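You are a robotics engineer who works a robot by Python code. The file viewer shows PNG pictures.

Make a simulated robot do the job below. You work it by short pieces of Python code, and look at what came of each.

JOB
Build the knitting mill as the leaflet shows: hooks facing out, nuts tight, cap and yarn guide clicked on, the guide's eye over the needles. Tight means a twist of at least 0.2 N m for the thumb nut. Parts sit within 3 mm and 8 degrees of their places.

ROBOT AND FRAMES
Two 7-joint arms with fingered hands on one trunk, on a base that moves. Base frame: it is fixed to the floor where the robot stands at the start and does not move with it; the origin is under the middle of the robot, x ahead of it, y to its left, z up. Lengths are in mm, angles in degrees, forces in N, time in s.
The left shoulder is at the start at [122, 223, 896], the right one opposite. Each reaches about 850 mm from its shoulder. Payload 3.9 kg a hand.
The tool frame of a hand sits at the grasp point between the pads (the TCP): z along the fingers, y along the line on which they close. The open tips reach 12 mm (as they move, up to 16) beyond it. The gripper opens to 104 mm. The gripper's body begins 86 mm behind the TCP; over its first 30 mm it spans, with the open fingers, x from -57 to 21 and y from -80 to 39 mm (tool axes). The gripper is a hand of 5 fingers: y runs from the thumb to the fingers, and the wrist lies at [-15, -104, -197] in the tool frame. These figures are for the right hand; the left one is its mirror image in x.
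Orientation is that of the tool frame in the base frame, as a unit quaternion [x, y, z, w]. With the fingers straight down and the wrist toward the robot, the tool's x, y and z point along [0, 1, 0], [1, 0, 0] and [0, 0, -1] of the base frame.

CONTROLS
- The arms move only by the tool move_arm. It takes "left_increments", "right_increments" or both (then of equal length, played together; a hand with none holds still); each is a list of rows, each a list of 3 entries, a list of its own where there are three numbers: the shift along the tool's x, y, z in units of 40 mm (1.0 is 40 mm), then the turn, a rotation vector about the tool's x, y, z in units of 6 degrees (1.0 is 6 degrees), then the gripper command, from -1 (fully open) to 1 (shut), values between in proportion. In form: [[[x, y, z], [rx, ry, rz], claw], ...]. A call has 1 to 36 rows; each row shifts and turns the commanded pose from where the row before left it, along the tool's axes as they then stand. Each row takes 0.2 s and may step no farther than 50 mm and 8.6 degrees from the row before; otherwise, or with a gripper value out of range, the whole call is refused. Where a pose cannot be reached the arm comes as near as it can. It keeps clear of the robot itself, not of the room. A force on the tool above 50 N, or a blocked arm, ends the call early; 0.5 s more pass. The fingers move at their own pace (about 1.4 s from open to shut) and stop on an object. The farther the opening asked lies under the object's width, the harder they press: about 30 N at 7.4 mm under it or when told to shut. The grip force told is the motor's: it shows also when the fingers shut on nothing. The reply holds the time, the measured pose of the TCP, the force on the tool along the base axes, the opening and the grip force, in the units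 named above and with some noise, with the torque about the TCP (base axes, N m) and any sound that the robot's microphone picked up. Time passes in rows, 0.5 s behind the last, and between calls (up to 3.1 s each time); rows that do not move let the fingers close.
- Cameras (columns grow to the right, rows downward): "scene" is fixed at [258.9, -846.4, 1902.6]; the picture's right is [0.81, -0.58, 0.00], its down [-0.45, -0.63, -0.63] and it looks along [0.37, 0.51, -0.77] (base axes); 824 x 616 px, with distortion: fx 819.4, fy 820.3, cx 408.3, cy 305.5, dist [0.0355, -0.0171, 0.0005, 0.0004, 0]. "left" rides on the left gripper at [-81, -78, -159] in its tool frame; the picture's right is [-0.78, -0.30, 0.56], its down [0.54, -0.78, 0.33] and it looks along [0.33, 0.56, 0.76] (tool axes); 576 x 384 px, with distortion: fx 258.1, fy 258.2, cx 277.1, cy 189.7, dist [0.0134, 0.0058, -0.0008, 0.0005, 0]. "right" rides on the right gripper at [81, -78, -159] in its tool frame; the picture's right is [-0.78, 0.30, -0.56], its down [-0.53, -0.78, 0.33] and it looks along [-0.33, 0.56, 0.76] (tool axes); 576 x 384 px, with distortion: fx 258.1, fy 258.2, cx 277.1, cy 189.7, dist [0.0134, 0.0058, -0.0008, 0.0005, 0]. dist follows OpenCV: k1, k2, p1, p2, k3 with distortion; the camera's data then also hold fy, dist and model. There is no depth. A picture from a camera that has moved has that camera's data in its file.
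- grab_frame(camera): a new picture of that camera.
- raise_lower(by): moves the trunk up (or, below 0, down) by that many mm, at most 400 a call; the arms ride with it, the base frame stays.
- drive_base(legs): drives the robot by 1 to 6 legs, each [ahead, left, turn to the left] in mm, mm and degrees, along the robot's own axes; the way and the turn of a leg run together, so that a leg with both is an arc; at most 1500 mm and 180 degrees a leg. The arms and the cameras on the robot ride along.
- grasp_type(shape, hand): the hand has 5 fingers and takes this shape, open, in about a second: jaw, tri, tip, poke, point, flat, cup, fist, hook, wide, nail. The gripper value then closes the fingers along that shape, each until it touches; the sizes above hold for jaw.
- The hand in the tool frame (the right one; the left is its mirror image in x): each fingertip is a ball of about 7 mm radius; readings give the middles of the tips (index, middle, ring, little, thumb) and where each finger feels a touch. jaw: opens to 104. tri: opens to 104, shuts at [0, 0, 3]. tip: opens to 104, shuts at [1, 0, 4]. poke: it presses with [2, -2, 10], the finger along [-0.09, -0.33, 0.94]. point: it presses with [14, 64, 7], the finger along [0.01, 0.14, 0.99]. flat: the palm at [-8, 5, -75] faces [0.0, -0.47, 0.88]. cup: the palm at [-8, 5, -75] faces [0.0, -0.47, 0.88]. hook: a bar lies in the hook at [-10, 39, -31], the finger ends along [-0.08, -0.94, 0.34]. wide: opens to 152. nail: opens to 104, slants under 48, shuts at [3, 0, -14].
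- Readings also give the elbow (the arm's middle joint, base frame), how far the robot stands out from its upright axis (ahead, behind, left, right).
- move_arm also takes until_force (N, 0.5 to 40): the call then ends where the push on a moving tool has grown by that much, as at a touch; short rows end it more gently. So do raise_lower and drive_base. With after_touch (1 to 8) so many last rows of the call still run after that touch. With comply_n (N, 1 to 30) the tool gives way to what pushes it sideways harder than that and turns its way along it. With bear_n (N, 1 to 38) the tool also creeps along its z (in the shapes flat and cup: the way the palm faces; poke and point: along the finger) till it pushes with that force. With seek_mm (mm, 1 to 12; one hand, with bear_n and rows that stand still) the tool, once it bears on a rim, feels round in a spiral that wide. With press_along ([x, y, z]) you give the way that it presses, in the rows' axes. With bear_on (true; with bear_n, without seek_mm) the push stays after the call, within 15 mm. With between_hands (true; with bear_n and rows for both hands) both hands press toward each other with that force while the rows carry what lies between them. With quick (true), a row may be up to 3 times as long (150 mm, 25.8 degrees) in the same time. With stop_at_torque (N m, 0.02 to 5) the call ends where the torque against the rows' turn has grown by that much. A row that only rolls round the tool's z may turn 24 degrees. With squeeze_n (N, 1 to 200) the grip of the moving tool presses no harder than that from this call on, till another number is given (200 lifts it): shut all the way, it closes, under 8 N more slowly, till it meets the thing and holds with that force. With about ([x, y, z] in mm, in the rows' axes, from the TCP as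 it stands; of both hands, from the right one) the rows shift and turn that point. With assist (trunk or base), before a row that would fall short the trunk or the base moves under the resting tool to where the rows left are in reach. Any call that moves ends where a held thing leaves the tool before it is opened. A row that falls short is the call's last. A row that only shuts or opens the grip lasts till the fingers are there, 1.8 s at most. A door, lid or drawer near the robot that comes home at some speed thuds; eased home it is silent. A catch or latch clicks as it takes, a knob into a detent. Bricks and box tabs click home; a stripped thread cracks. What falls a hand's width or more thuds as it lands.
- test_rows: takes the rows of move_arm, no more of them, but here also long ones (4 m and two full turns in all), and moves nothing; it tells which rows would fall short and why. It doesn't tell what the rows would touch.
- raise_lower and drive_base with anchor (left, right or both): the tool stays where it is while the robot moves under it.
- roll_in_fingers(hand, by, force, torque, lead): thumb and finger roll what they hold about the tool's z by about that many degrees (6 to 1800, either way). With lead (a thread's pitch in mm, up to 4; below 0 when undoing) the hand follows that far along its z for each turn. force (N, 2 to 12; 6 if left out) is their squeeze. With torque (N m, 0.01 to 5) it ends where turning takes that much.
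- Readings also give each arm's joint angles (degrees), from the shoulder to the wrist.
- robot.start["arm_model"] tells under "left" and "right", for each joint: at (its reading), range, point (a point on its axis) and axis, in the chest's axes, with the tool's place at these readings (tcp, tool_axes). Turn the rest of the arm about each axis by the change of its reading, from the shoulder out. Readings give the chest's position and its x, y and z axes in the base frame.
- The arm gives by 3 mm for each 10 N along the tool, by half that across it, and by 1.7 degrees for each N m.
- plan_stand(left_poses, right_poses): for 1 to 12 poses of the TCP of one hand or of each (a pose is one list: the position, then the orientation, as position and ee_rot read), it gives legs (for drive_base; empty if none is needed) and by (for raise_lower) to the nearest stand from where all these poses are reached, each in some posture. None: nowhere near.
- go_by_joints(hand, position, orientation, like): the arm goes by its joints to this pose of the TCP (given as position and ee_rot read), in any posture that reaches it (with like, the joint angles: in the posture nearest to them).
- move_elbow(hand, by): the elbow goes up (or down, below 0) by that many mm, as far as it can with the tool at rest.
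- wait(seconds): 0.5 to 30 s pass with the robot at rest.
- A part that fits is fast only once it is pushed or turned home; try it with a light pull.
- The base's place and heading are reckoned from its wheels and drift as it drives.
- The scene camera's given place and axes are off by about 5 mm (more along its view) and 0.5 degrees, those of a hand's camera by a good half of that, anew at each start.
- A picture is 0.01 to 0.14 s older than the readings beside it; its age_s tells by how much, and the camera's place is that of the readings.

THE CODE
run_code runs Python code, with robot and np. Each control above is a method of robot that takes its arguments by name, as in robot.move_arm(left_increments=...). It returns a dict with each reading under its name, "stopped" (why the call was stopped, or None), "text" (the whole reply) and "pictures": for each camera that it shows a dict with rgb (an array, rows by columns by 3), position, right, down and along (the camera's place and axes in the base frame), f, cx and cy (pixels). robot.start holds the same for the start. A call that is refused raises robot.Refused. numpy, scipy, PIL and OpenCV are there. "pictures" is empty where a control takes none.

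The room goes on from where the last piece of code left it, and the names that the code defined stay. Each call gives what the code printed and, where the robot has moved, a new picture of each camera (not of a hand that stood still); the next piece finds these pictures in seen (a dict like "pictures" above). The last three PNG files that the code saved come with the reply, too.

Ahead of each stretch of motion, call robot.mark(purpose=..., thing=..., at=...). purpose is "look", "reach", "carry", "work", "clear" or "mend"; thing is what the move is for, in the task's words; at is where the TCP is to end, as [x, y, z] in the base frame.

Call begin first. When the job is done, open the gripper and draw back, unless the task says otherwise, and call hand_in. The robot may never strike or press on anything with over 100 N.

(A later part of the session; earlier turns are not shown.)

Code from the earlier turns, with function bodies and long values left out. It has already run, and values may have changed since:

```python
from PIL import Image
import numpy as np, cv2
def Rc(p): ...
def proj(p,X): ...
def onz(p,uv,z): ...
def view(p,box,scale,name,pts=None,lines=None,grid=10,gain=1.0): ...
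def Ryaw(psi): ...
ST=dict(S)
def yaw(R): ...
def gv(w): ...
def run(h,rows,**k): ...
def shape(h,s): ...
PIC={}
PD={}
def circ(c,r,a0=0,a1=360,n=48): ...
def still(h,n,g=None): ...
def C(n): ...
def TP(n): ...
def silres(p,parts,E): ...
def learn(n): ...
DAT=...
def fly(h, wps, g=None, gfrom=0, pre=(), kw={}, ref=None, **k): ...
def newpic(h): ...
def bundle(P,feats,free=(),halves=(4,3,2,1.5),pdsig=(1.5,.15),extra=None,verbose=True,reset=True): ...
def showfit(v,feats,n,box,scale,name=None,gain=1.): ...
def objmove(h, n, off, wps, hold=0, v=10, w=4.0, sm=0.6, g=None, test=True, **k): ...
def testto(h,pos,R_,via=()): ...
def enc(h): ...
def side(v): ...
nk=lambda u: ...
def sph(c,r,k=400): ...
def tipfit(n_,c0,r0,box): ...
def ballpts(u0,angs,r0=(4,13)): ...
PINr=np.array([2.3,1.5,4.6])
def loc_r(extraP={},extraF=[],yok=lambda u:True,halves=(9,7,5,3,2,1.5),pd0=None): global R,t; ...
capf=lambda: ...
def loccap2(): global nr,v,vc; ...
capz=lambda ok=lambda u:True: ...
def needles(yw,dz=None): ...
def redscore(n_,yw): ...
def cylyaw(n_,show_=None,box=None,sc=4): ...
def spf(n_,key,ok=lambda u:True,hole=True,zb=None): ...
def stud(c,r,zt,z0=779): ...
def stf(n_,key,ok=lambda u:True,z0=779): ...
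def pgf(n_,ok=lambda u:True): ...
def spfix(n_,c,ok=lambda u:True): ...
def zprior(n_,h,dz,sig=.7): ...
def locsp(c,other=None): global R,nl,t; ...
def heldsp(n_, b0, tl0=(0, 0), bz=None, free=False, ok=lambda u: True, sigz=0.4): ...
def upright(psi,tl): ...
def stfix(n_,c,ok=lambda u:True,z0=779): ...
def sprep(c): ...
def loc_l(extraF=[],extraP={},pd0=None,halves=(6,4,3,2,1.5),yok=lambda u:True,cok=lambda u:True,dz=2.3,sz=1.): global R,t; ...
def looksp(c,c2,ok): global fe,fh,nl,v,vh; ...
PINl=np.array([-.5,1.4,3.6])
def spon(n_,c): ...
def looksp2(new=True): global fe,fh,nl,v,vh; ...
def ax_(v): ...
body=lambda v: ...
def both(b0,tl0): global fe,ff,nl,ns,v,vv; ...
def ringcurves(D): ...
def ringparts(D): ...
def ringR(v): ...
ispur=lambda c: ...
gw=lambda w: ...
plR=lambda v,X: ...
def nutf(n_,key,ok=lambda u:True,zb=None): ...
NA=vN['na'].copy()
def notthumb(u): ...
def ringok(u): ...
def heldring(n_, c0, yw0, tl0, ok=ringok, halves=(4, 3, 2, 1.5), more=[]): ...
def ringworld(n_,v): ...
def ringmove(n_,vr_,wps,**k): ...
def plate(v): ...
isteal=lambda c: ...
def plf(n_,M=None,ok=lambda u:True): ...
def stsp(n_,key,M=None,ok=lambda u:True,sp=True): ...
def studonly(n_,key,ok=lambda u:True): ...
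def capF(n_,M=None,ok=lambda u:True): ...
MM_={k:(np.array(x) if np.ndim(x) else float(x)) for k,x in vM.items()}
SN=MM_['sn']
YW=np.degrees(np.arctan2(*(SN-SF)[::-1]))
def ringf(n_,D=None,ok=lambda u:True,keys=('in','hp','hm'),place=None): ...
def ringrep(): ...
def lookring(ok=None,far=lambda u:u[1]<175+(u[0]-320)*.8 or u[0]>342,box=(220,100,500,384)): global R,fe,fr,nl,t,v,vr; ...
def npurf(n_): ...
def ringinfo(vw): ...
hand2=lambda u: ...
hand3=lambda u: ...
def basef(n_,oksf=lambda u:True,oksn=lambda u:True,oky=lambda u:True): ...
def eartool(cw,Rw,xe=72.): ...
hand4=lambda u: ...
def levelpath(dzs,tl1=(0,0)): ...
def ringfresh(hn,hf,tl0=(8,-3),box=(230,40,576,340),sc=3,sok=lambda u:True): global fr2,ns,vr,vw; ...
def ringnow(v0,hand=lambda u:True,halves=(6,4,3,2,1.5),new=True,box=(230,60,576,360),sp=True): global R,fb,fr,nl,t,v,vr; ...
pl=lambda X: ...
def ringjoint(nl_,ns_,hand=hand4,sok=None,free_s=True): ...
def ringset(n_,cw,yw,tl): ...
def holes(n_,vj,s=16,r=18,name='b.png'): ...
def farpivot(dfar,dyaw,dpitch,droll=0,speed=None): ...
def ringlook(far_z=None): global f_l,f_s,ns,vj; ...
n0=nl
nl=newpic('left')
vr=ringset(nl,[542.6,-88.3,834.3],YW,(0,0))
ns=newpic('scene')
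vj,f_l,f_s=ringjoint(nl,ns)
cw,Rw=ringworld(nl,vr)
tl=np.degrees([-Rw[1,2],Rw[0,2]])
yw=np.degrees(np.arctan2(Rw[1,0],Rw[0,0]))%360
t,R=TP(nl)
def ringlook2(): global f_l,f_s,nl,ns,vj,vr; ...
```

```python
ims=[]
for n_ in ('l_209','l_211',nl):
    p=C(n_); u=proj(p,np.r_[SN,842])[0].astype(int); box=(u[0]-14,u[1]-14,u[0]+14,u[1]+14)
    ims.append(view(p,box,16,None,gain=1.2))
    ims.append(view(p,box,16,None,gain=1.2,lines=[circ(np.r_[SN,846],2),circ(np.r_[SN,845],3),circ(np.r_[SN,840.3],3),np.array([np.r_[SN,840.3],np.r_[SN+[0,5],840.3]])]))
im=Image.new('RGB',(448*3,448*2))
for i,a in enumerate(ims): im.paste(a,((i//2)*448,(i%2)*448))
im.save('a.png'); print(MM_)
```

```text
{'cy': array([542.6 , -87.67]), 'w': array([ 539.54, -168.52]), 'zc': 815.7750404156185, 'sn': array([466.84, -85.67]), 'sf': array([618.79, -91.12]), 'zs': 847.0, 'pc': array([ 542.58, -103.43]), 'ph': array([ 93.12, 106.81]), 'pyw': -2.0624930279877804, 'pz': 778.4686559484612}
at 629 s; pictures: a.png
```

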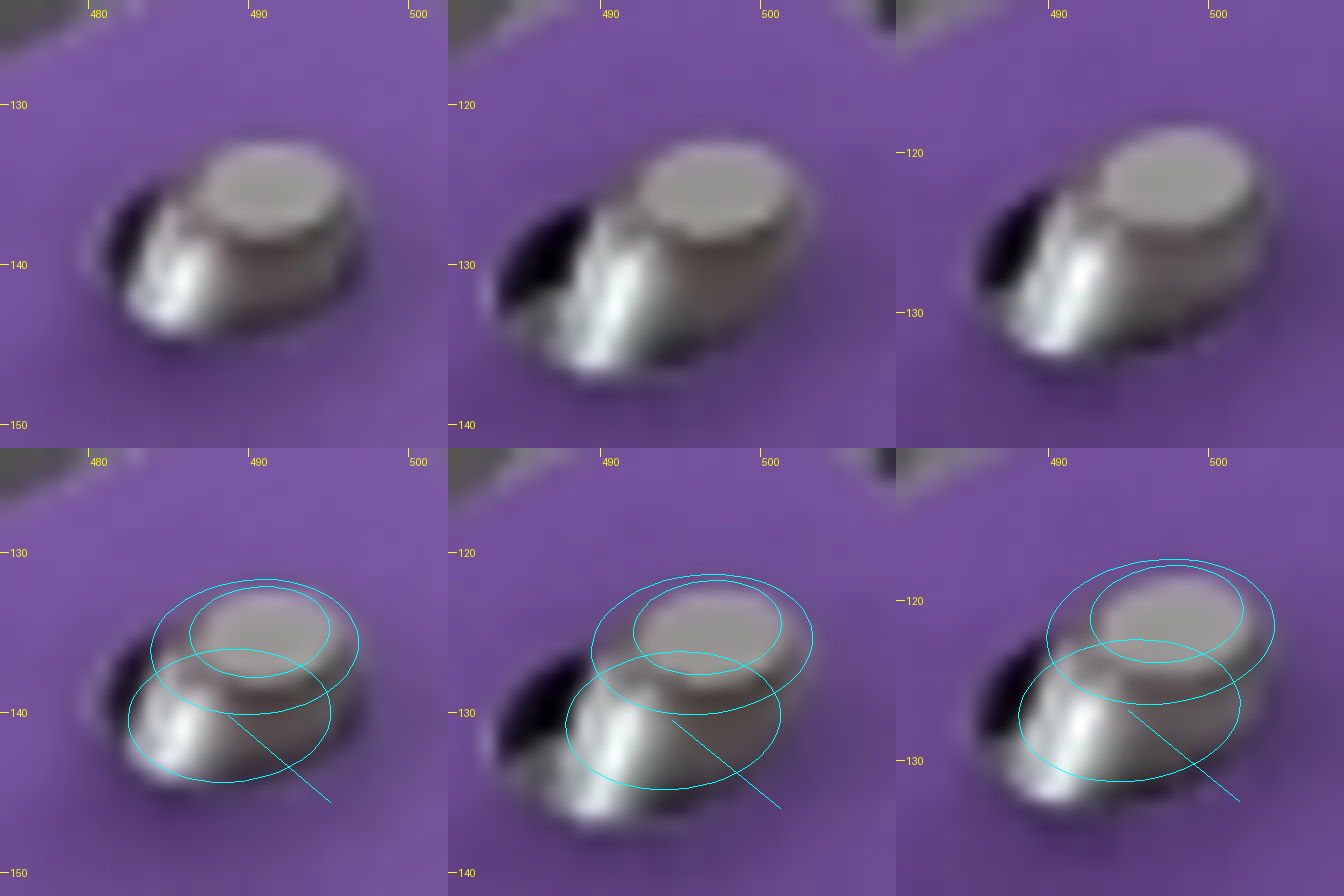

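```python
r=ringmove(nl,vr,[farpivot([0.3,0.2,0],-1.0,-1.0)],v=1,w=.25,hold=2,until_force=5)
ringlook2()
```

```text
left [610.63 -96.65 833.88] yaw -92.6 F [0.0, -0.3, 3.7] w 16.3 grip 21.9 q [121  34 -80  71 124 -86 -48] 
  >> left_mean force: [-0.16, 0.2, 3.42] | left_touch: [[-8.8, 10.5, 4.3], [8.6, 10.9, 4.2], -, -, [-1.3, -12.8, 2.7]] | right_mean force: [-0.75, 0.32, -0.05]
tcp [615.74 -91.67 836.02] [4.98 0.16 2.97] cy [542.65 -88.15] [-6.77 -0.39 -0.53  0.89 -0.57  0.1 ]
   c [-72.67   0.43  -6.72] +- [0.04 0.04 0.08]
   yw 179.57 +- 0.05
   tl [-0.99 -4.57] +- [0.13 0.08]
   feats [('l_215', 'sil', 184, 0.12), ('l_215', 'in', 60, 0.24), ('l_215', 'hp', 14, 0.86), ('l_215', 'hm', 17, 0.74)]
ring [542.83 -89.04 837.96] off [ 0.01 -0.64] yaw err -0.05 tilt [ 2.22 -0.15] 
 near hole [ 0.14 -0.57] 835.5 far hole [-0.53 -0.69] 829.6
ear at 72 in tool [-0.9   0.05  0.97]
   c [542.7  -89.09 837.88] +- [0.17 0.16 0.13]
   yw 177.92 +- 0.08
   tl [0.16 2.11] +- [0.14 0.12]
   cy [542.6  -88.16] +- [0.17 0.14]
   pd l_215 [-6.48 -0.58 -0.5   0.92 -0.5   0.06]
   pd s_216 [  1.3  -12.51   4.04   0.54   0.08   0.03]
   feats [('l_215', 'plate', 55, 0.17), ('l_215', 'yel', 0, None), ('l_215', 'sf', 8, 0.77), ('l_215', 'sn', 14, 0.18), ('l_215', 'cI', 47, 0.34), ('l_215', 'sil', 184, 0.12), ('l_215', 'in', 60, 0.23), ('l_215', 'hp', 14, 0.85), ('l_215', 'hm', 17, 0.75), ('s_216', 'sil', 64, 0.1), ('s_216', 'in', 49, 0.1), ('s_216', 'hp', 20, 0.15), ('s_216', 'plate', 26, 0.08), ('s_216', 'cI', 24, 0.11)]
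top [542.7  -89.09 837.88] off [-0.11 -0.69] normal [ 0.04 -0.    1.  ] ear dir -0.02812156116300457 
 near hole [ 0.01 -0.65] 835.2 far hole [-0.64 -0.7 ] 829.6
 lip under 90 [ 541.04 -129.05  832.33] skirt bottom [ 539.86 -138.98  810.13]
 lip under 270 [543.95 -49.1  832.44] skirt bottom [543.5  -39.04 810.27]
at 631 s; pictures: scene, a.png
```

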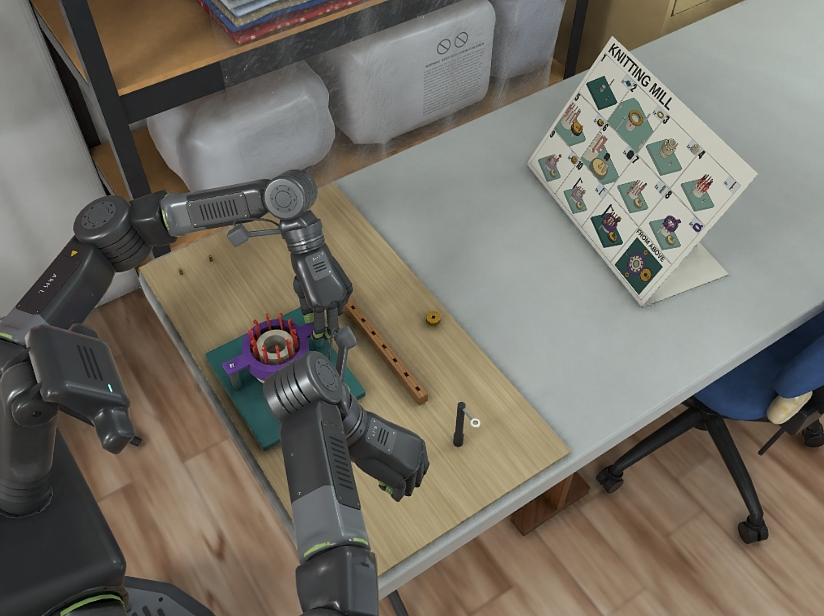

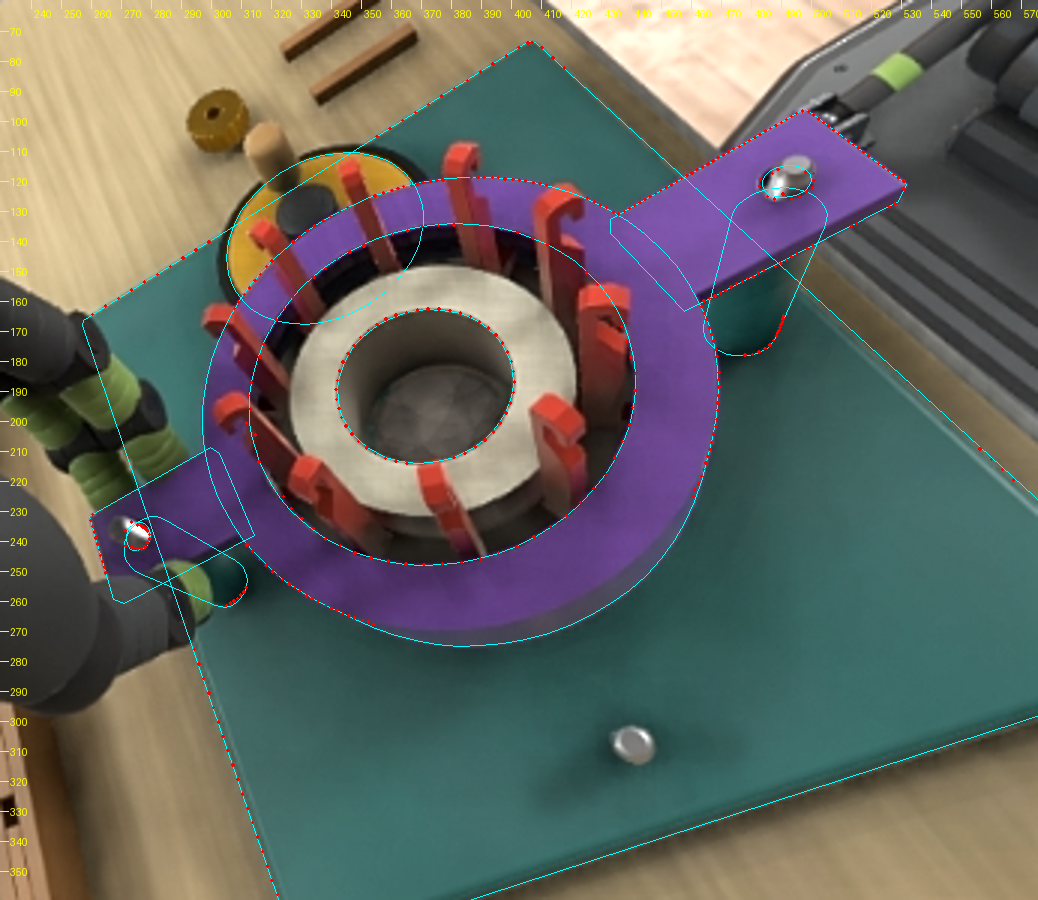

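```python
r=ringmove(nl,vr,[farpivot([0.2,0.3,0.3],-1.8,0.3)],v=1,w=.35,hold=2,until_force=5)
ringlook2()
```

```text
left [610.66 -96.85 833.18] yaw -94.2 F [0.2, 1.6, -0.1] w 16.4 grip 21.8 q [121  33 -80  70 124 -88 -49] 
  >> left_mean force: [0.44, 0.87, 0.18] | left_touch: [[-8.5, 10.8, 3.9], [7.5, 11.5, 3.9], -, -, [-1.1, -13.3, 2.8]] | right_mean force: [0.05, 0.21, -0.13]
tcp [616.47 -91.88 835.09] [ 5.1  -1.    2.05] cy [543.12 -87.68] [-6.74  1.24 -0.51  0.57 -0.44  0.1 ]
   c [-72.65  -0.8   -9.73] +- [0.04 0.05 0.08]
   yw 180.78 +- 0.05
   tl [-1.49 -6.77] +- [0.13 0.08]
   feats [('l_217', 'sil', 164, 0.1), ('l_217', 'in', 58, 0.27), ('l_217', 'hp', 17, 0.66), ('l_217', 'hm', 17, 0.69)]
ring [543.26 -88.23 833.98] off [0.45 0.17] yaw err -0.54 tilt [0.03 0.43] 
 near hole [0.75 0.83] 828.5 far hole [ 0.14 -0.58] 828.5
ear at 72 in tool [-1.16 -0.29  1.27]
   c [542.97 -88.37 834.37] +- [0.18 0.13 0.17]
   yw 177.46 +- 0.08
   tl [-0.21 -0.11] +- [0.14 0.13]
   cy [542.82 -87.99] +- [0.19 0.14]
   pd l_217 [-6.71  0.15 -0.73  0.77 -0.44  0.04]
   pd s_218 [ 2.09 -7.65  5.49  0.33  0.12  0.07]
   feats [('l_217', 'plate', 41, 0.13), ('l_217', 'yel', 0, None), ('l_217', 'sf', 10, 0.85), ('l_217', 'sn', 9, 0.22), ('l_217', 'cI', 46, 0.28), ('l_217', 'sil', 164, 0.1), ('l_217', 'in', 58, 0.26), ('l_217', 'hp', 17, 0.66), ('l_217', 'hm', 17, 0.67), ('s_218', 'sil', 61, 0.09), ('s_218', 'in', 50, 0.11), ('s_218', 'hp', 16, 0.17), ('s_218', 'plate', 25, 0.09), ('s_218', 'cI', 24, 0.11)]
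top [542.97 -88.37 834.37] off [0.15 0.02] normal [-0.  0.  1.] ear dir -0.48958349941361234 
 near hole [0.47 0.64] 828.8 far hole [-0.14 -0.63] 829.1
 lip under 90 [ 541.2  -128.35  829.02] skirt bottom [ 540.8  -138.42  806.85]
 lip under 270 [544.75 -48.43 828.73] skirt bottom [545.24 -38.52 806.49]
at 633 s; pictures: scene, a.png
```

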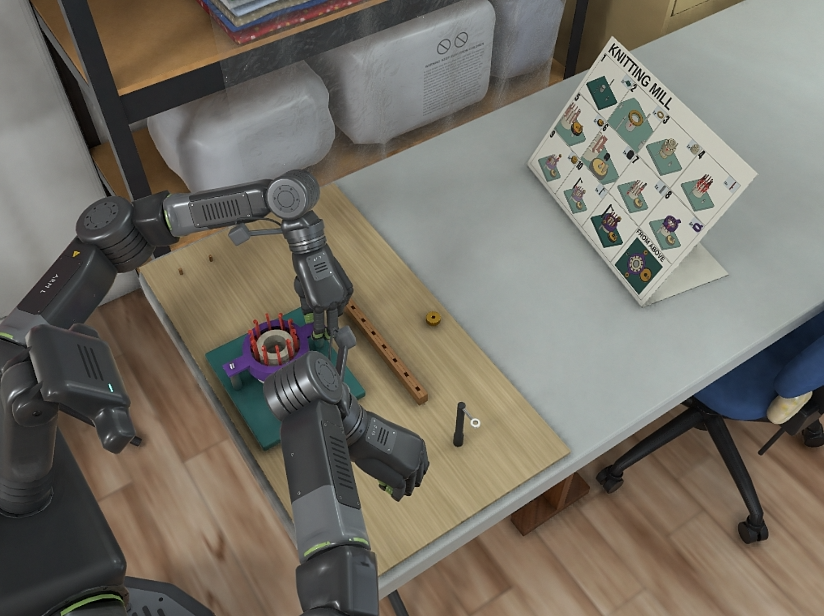

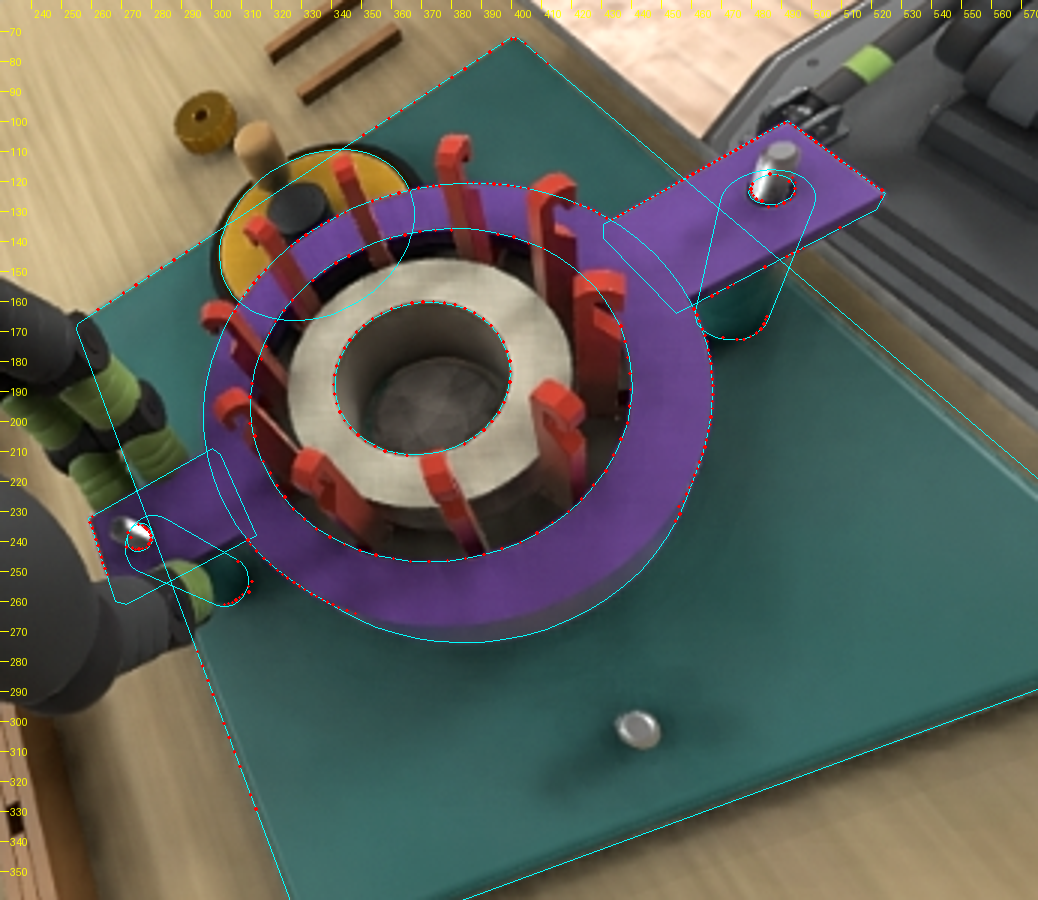

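```python
robot.mark(purpose='clear',thing='cam ring',at=[625,-97,900])
r=run('left',still('left',2,gv(38)))
for psi in (-90,-75,-60,-45,-30):
    print(psi,testto('left',[808,-152,772],Ryaw(psi),via=[(np.array([630,-95,900.]),enc('left')[1]),(np.array([808,-152,830.]),Ryaw(psi))]))
print([ (k,PIC[k]['cam']) for k in list(PIC)[:30]])
print(PINl,PINr)
```

```text
left [610.15 -97.34 833.24] yaw -94.2 F [0.9, 0.2, 0.4] w 37.4 grip 0.1 q [121  33 -80  70 124 -88 -49] 
  >> left_mean force: [0.21, 0.21, -0.19] | right_mean force: [-0.3, 0.08, 0.03]
-90 left hand would fall short: row 2, 3 (row 2: the arm is stretched; short by 116.0 mm and 5.0 degrees; no clear posture reaches the last pose from here; it does with the base 200.0 mm ahead and 0.0 to the left; with assist the robot looks for a place from which the rows are in reach)
-75 left hand would fall short: row 2, 3 (row 2: the arm is stretched; short by 95.0 mm and 9.0 degrees; no clear posture reaches the last pose from here; it does with the base 100.0 mm ahead and 0.0 to the left; it does with the tool turned by [7.0, -29.0, 0.0] degrees about the base axes; with assist the robot looks for a place from which the rows are in reach)
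-60 left hand would fall short: row 2, 3 (row 2: joint 4 at its end (1 is at the shoulder); short by 58.0 mm and 10.0 degrees; the last pose is in reach with the trunk moved by -50.0 mm; with assist the robot looks for a place from which the rows are in reach)
-45 left hand would fall short: row 2 (row 2: the arm is stretched; short by 10.0 mm and 2.0 degrees; another posture of the arm reaches the last pose; with assist the robot looks for a place from which the rows are in reach)
-30 every row is in reach
[('sc0', 'scene'), ('r0', 'right'), ('l0', 'left'), ('r1', 'right'), ('sc1', 'scene'), ('r2', 'right'), ('sc2', 'scene'), ('r3', 'right'), ('r4', 'right'), ('r5', 'right'), ('r6', 'right'), ('r7', 'right'), ('r8', 'right'), ('r9', 'right'), ('r10', 'right'), ('r11', 'right'), ('r12', 'right'), ('sc3', 'scene'), ('r13', 'right'), ('r14', 'right'), ('r15', 'right'), ('r16', 'right'), ('sc4', 'scene'), ('r17', 'right'), ('sc5', 'scene'), ('r18', 'right'), ('l1', 'left'), ('sc6', 'scene'), ('r19', 'right'), ('l2', 'left')]
[-0.5  1.4  3.6] [2.3 1.5 4.6]
at 634 s; pictures: scene, left
```

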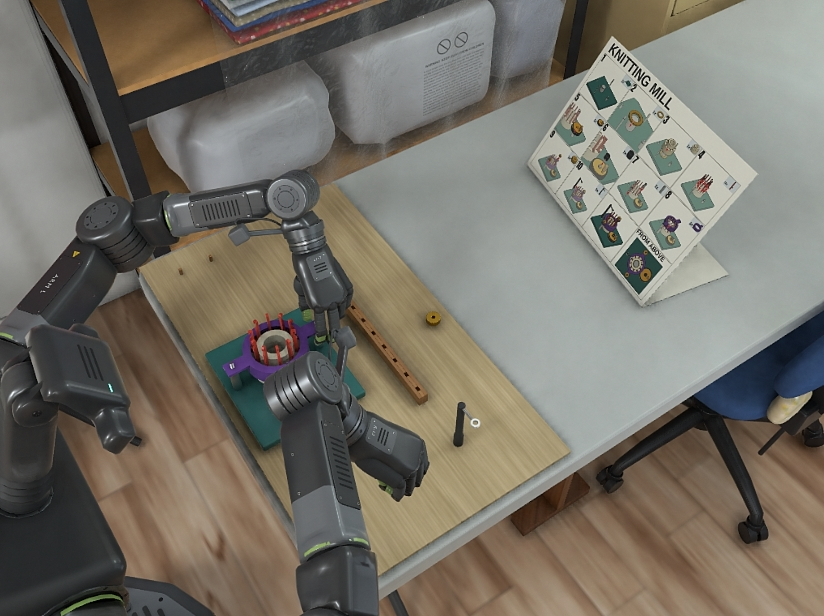

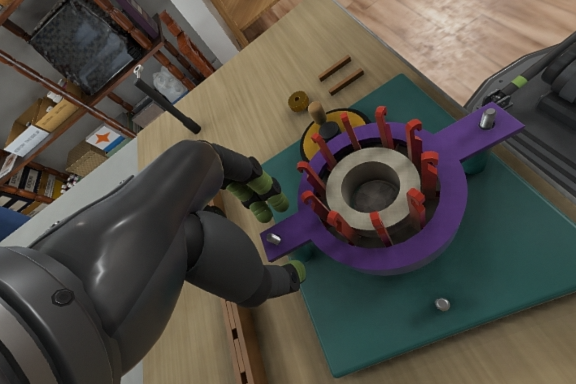

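```python
ps=C('s_218'); Lp=onz(ps,np.array([[640.,190]]),850); print(Lp)
out=[]
for k,p in PIC.items():
    if p['cam']=='scene': continue
    Y=(Lp-p['position'])@Rc(p).T
    if Y[2]>0:
        u=proj(p,Lp)[0]
        if 40<u[0]<536 and 30<u[1]<354: out.append((round(float(Y[2])),k,u.round()))
out.sort(key=lambda a:a[0]); print(out[:12])
import os; print([f for f in os.listdir('.') if f.endswith('.png')])
```

```text
[1269.1  -183.19  850.  ]
[(474, 'l_180', array([ 51., 131.])), (475, 'l_181', array([ 52., 129.])), (494, 'l_182', array([ 69., 139.])), (498, 'l_179', array([ 71., 138.])), (577, 'l_169', array([ 44., 273.])), (646, 'r_142', array([484., 175.])), (647, 'r_141', array([484., 174.])), (654, 'l_77', array([ 42., 283.])), (658, 'l_57', array([ 42., 248.])), (659, 'l_35', array([ 46., 270.])), (660, 'l_34', array([ 47., 271.])), (660, 'r_140', array([472., 167.]))]
['a.png', 'c.png', 'b.png']
at 634 s; pictures: none, as the robot has not moved
```

```python
ims=[]
for k in ('l_182','r_142','l_169','r_140'):
    p=PIC[k]; u=proj(p,Lp)[0].astype(int); box=(max(0,u[0]-90),max(0,u[1]-90),max(0,u[0]-90)+180,max(0,u[1]-90)+180)
    ims.append(view(p,box,3.5,None,grid=0))
im=Image.new('RGB',(1260,1260))
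for i,a in enumerate(ims): im.paste(a,((i%2)*630,(i//2)*630))
im.save('a.png')
view(PIC['s_218'],(520,30,770,320),4.5,'b.png',grid=0)
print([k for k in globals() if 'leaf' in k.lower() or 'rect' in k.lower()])
```

```text
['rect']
at 634 s; pictures: a.png, b.png
```

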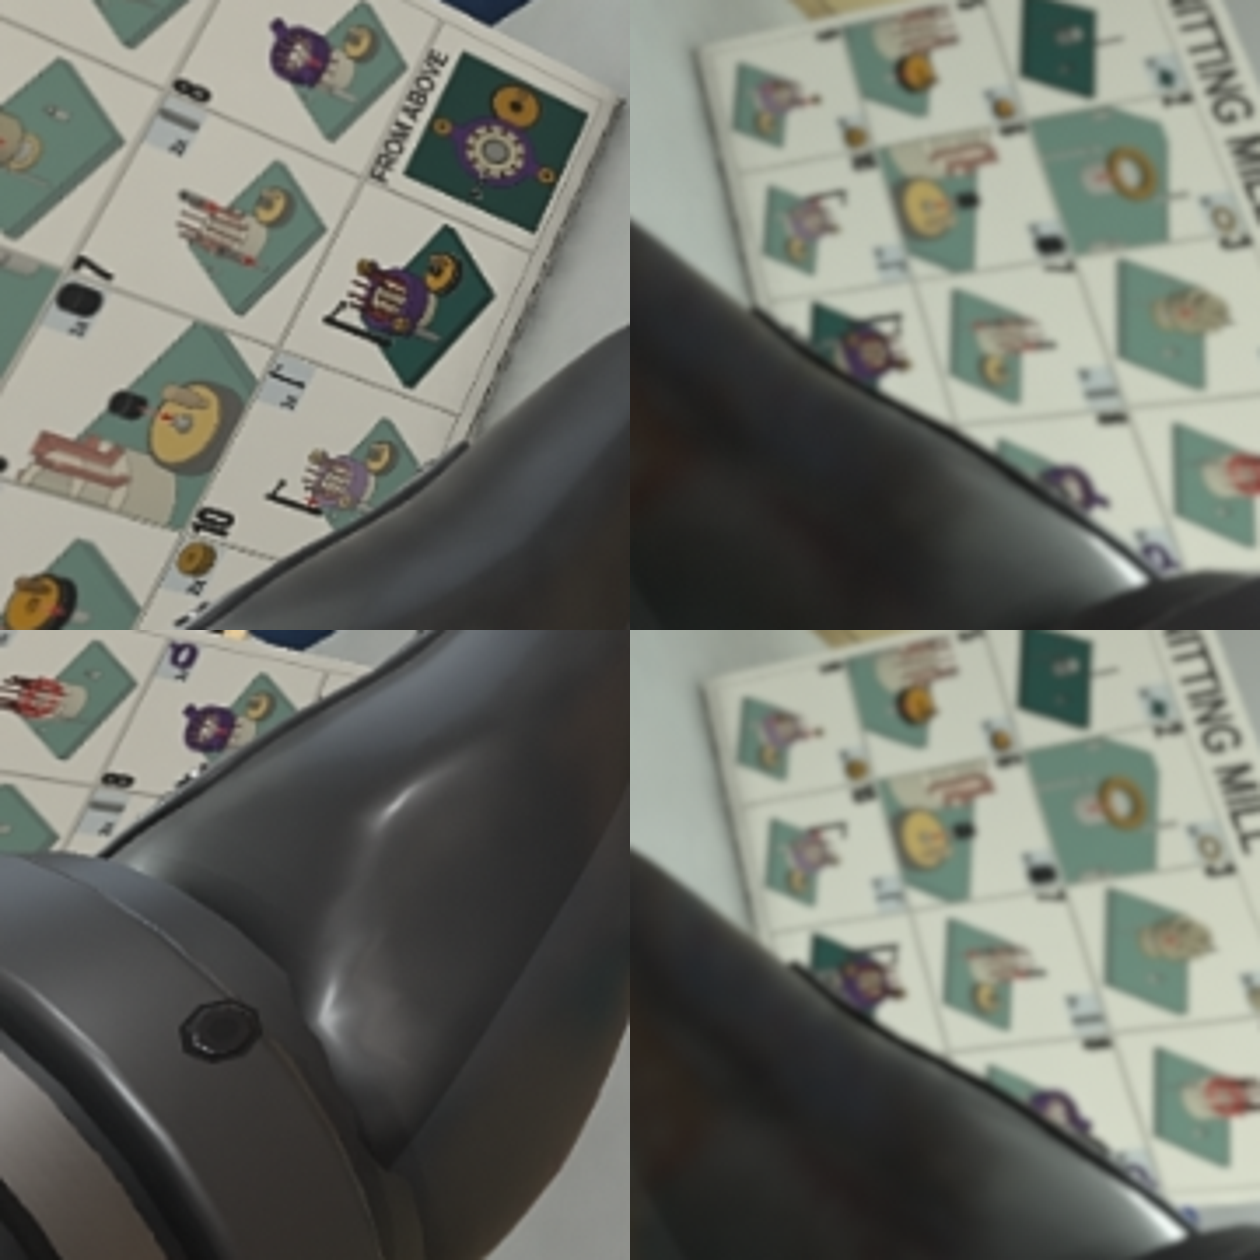

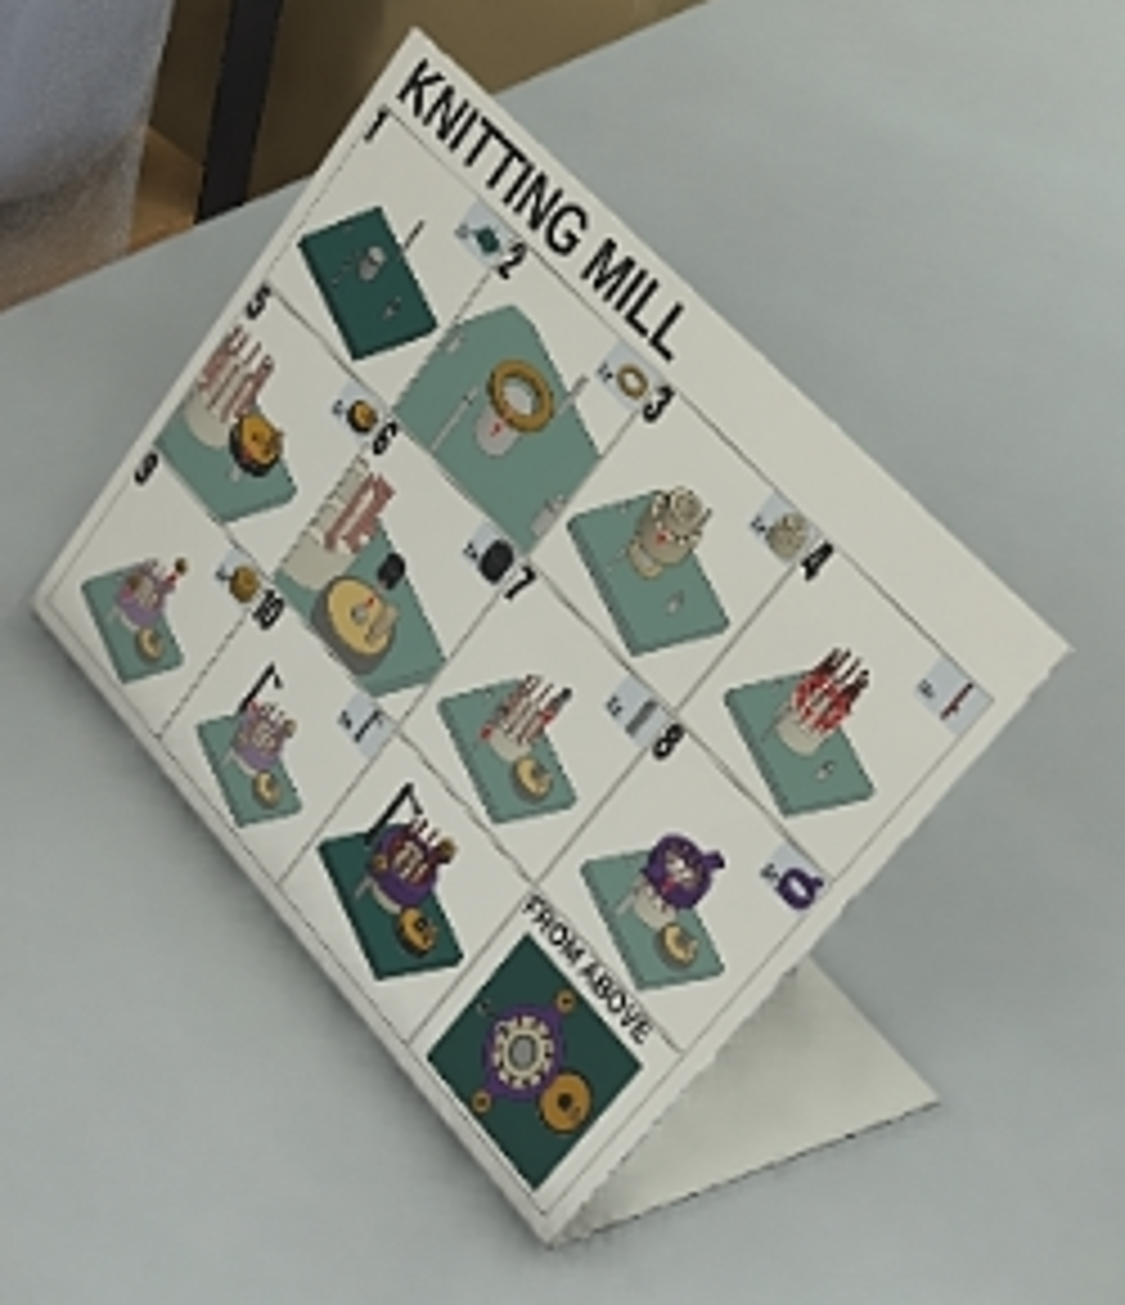

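```python
learn(nl)
t0,R0=TP(nl)
robot.mark(purpose='reach',thing='thumb nut',at=[808,-155,808])
RA=Ryaw(-25)
r=fly('left',[(t0+[2,0,28],R0,14),(t0+[35,-8,58],Ryaw(-88)),([790,-146,850],Ryaw(-32)),([812.5,-152,808],RA,25)],ref=nl,v=36,w=7)
shape('left','tip')
nl=newpic('left'); ns=newpic('scene')
print(enc('left')[0],yaw(enc('left')[1]))
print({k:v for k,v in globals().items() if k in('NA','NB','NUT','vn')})
```

```text
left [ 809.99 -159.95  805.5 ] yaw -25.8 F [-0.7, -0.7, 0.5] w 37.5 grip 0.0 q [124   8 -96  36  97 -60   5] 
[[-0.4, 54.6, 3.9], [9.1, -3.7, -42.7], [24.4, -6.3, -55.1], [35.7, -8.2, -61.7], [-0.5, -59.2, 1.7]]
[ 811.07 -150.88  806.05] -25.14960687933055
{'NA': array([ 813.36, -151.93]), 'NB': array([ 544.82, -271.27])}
at 639 s; pictures: scene, left
```

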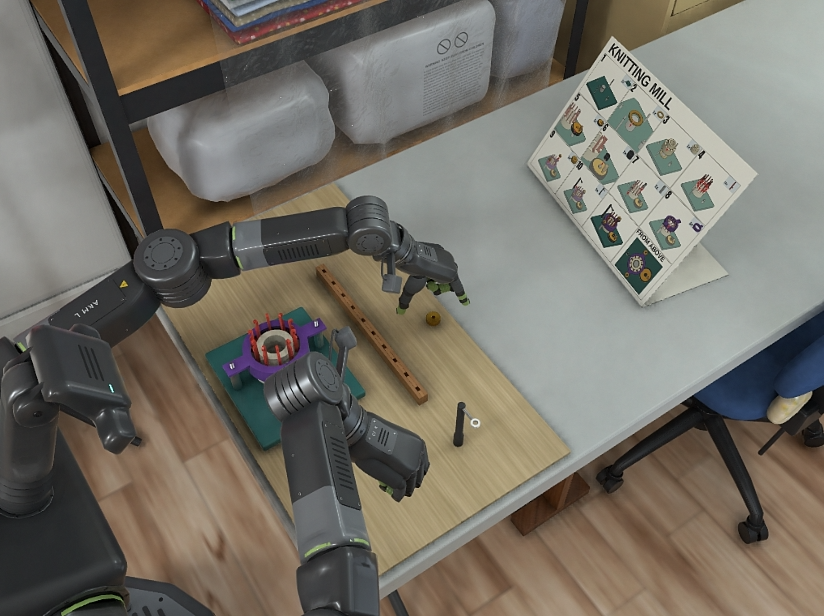

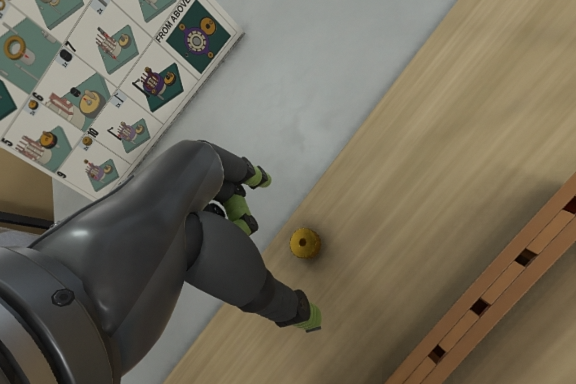

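```python
p=C(nl)
view(p,(280,218,330,268),16,'a.png',gain=1.5,lines=[circ(np.r_[NA,775.3],12.3),circ(np.r_[NA,766],12.3),circ(np.r_[NA,775.3],2.9)])
view(p,(60,0,250,200),6,None,grid=0,gain=1.3).rotate(-52,resample=Image.BICUBIC,expand=False).save('b.png')
view(C(ns),(415,300,450,335),20,'c.png',gain=1.3)
```

```text
at 639 s; pictures: a.png, b.png, c.png
```

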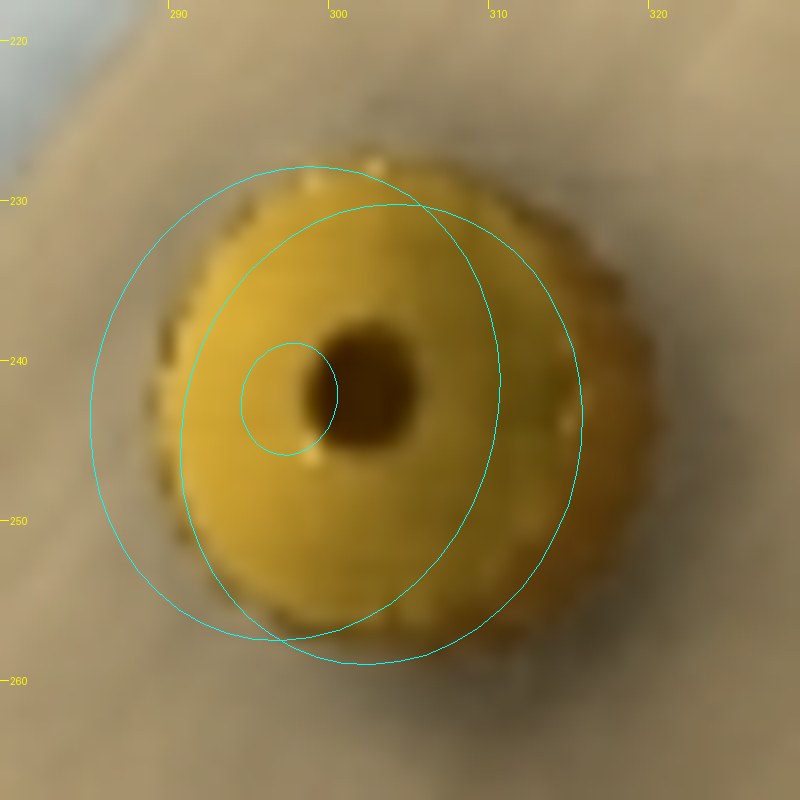

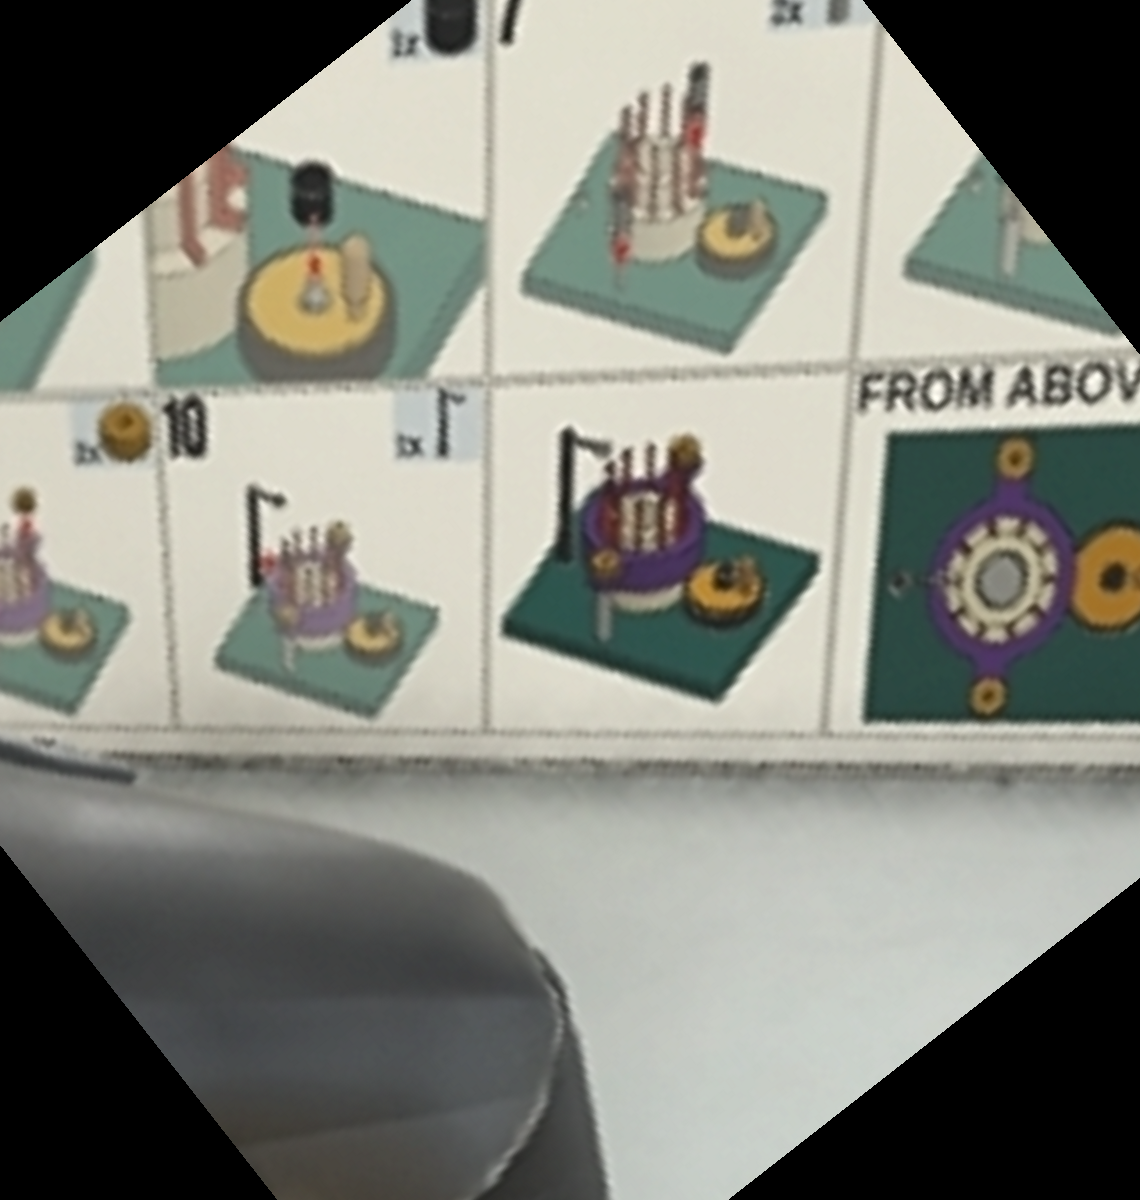

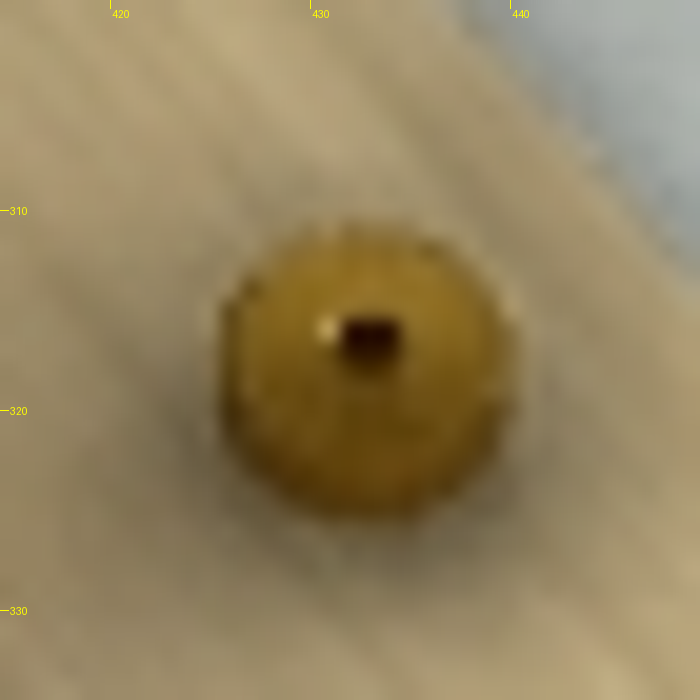

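```python
PD[nl]=np.array([0,-3,-1,.5,-.3,0.]); t,R=TP(nl); print(t,t-enc('left')[0],R[:,2])
fe=nutf(nl,'na')
c0=onz(C(nl),np.array([[302.,241.6]]),775.3)[:2]
v=bundle(dict(na=(c0,3),rn=(12.4,1),zb=(766.,.01),hn=(9.3,2),rnh=(2.9,.5)),fe,halves=(3,2,1.5))
showfit(v,fe,nl,(280,218,330,268),16,'a.png',gain=1.5)
print('in tool',R.T@(np.r_[v['na'],770.7]-t))
print([(h,round(yaw(Rr)),d.round(1)) for h,Rr,d in DAT if h=='left'][-14:])
```

```text
[ 810.67 -153.67  807.4 ] [-0.41 -2.79  1.35] [-0.01  0.   -1.  ]
   na [ 809.72 -156.25] +- [0.14 0.07]
   rn 12.39 +- 0.09
   zb 766.0 +- 0.01
   hn 9.06 +- 0.34
   rnh 3.26 +- 0.09
   feats [('l_219', 'nut', 64, 0.13), ('l_219', 'nuth', 16, 0.09)]
in tool [-2.71  0.73 36.7 ]
[('left', -3, array([ 3.6, -1. ,  2.4])), ('left', -40, array([0.9, 0.4, 2.5])), ('left', -37, array([2.4, 0.8, 1.5])), ('left', -3, array([ 3.1, -0.7,  3. ])), ('left', -75, array([ 3.2, -0.2,  2.9])), ('left', -70, array([ 2.2, -0.4,  2.3])), ('left', -26, array([2.2, 0.1, 3. ])), ('left', 0, array([ 2.9, -3.8,  0.7])), ('left', 25, array([ 1.5, -2.1,  1.9])), ('left', 56, array([ 3.6, -3.1,  3.4])), ('left', -25, array([1.1, 0.6, 2.9])), ('left', -75, array([ 3.8, -1.1,  2.6])), ('left', -58, array([3.2, 1.3, 2.3])), ('left', -93, array([ 5.3, -0.6,  2.4]))]
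at 639 s; pictures: a.png
```

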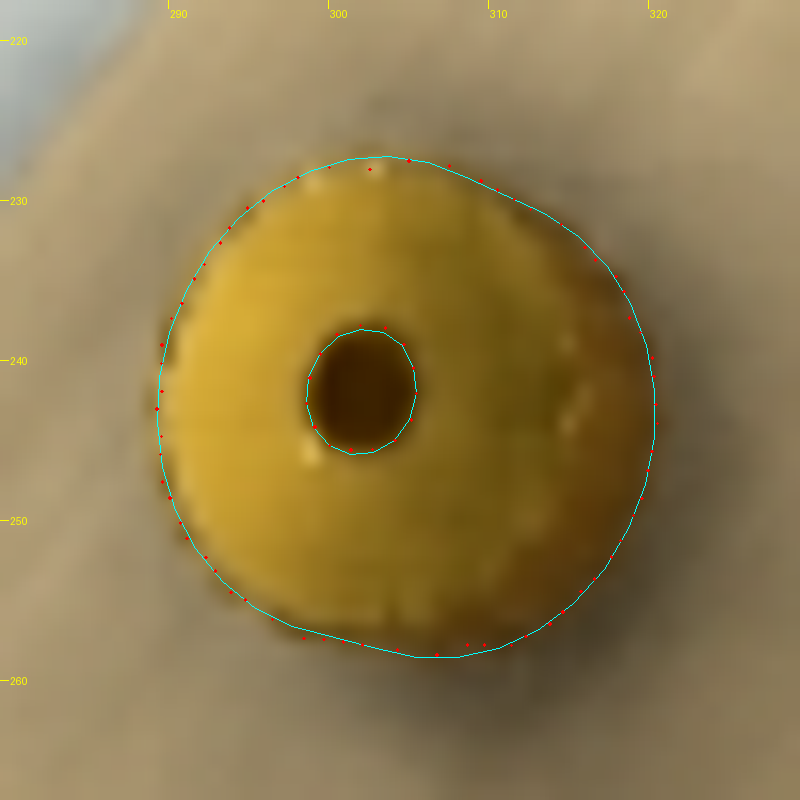

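```python
def setpd(n_,h,d,rot):
    PD[n_]=np.r_[0,0,0,rot]
    for _ in range(3):
        e=enc(h)[0]+d-TP(n_)[0]; PD[n_][:3]+=Rc(C(n_))@e
setpd(nl,'left',np.array([2,.3,2.6]),[.5,-.3,0])
NUT=dict(rn=(12.42,.01),zb=(766.,.01),hn=(9.2,.01),rnh=(3.26,.01))
def fitnut(n_,c0,ok=lambda u:True,free=False,halves=(3,2,1.5)):
    fe=nutf(n_,'na',ok); P_=dict(na=(c0,3),**NUT)
    if free: P_['zb']=(766.,3)
    v=bundle(P_,fe,halves=halves,verbose=False); t,R=TP(n_)
    print('nut',v['na'],round(v['zb'],2),'in tool',R.T@(np.r_[v['na'],v['zb']+5]-t),[len(F['E']) for F in fe]); return v,fe
v,fe=fitnut(nl,onz(C(nl),np.array([[302.,241.6]]),775.3)[:2]); fitnut(nl,v['na'],free=True)
na=v['na'].copy()
PINl=np.array([-.5,1.6,3.6])
r=objmove('left',nl,PINl,[(np.r_[na,792],RA,8),(np.r_[na,771.3],RA,6)],g=gv(39),hold=0,until_force=4)
nl=newpic('left'); setpd(nl,'left',np.array([2,.3,2.6]),[.5,-.3,0])
view(C(nl),(240,190,330,290),9,'a.png',gain=1.5,lines=[circ(np.r_[na,775.3],12.3),circ(np.r_[na,766],12.3)])
```

```text
nut [ 812.74 -152.93] 766.0 in tool [-2.24  1.21 37.64] [63, 16]
nut [ 812.52 -153.01] 766.42 in tool [-2.4   1.04 37.22] [64, 16]
left [ 809.4  -160.65  772.84] yaw -25.8 F [0.2, -0.1, 0.0] w 39.8 grip 0.0 q [122  10 -99  41  97 -55   8]
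at 641 s; pictures: scene, left, a.png
```

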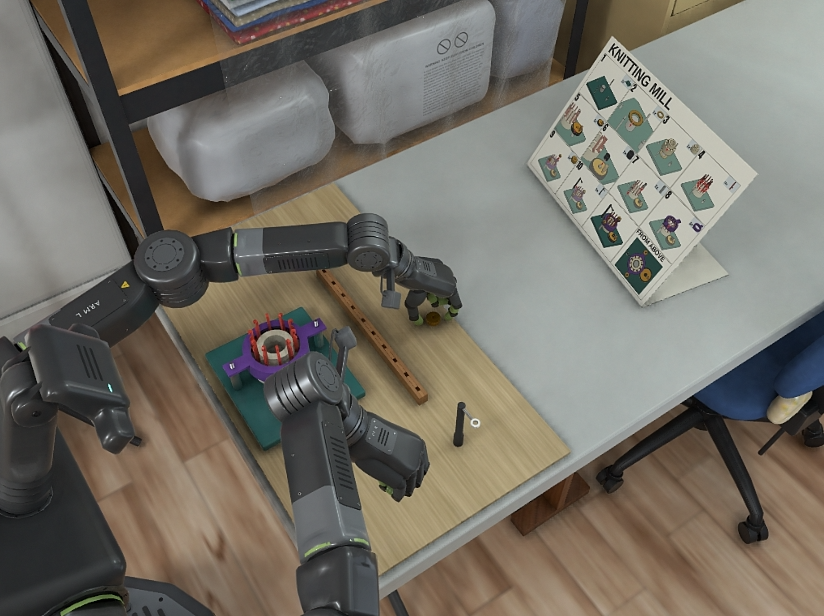

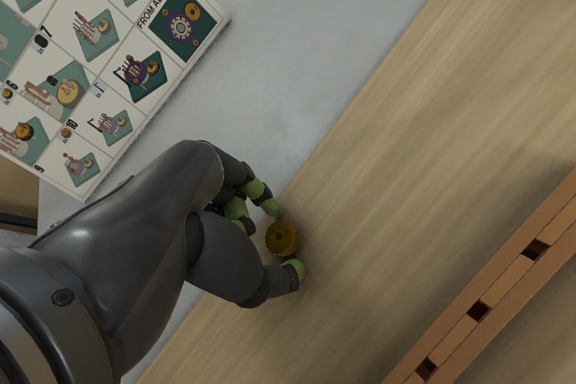

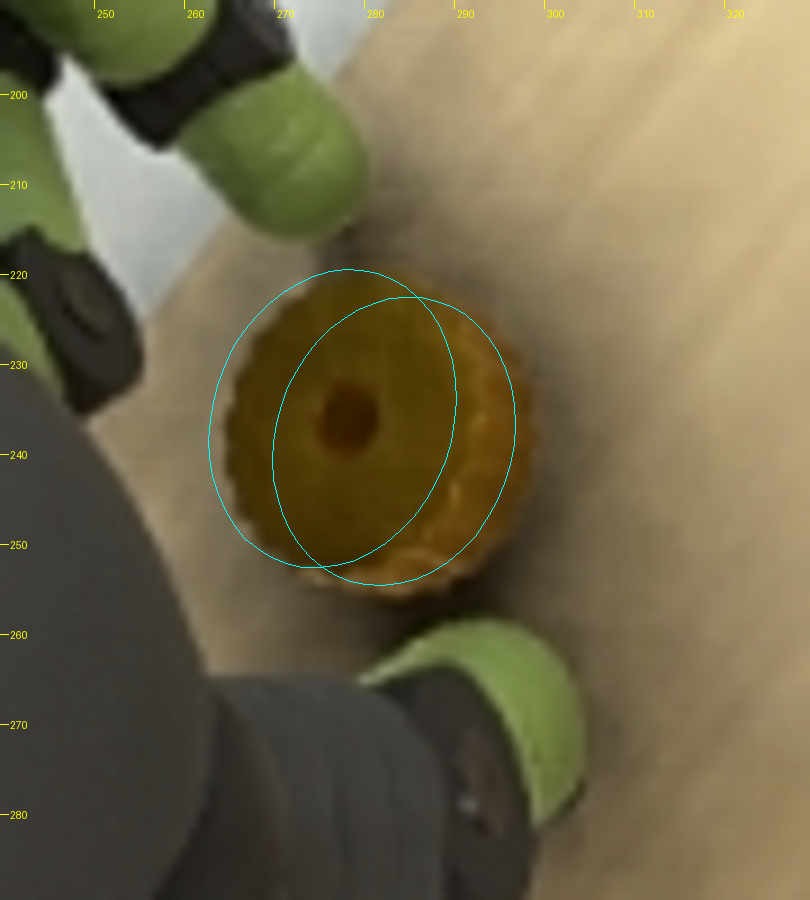

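```python
c0=onz(C(nl),np.array([[278.3,236.]]),775.2)[:2]
v,fe=fitnut(nl,c0); showfit(v,fe,nl,(240,190,330,290),9,'a.png',gain=1.5); v2,_=fitnut(nl,v['na'],free=True)
print(ST['left_fingertips'])
ns=newpic('scene'); PD[ns]=PD['s_204'].copy()
t,R=TP(nl); ft=np.array(ST['left_fingertips'],float)[[0,4]]+[0,1.4,.5]
ps=C(ns)
view(ps,(400,290,470,340),14,'b.png',gain=1.4,pts=t+ft@R.T,lines=[circ(np.r_[v['na'],775.2],12.4)])
```

```text
nut [ 811.17 -153.76] 766.0 in tool [-0.53 -0.23  3.32] [76, 16]
nut [ 812.29 -153.35] 764.28 in tool [0.33 0.6  5.04] [76, 16]
[[-1.0, 26.4, 3.9], [10.2, -3.1, -46.8], [24.4, -6.3, -55.1], [35.7, -8.2, -61.7], [0.0, -27.2, 3.4]]
at 641 s; pictures: a.png, b.png
```

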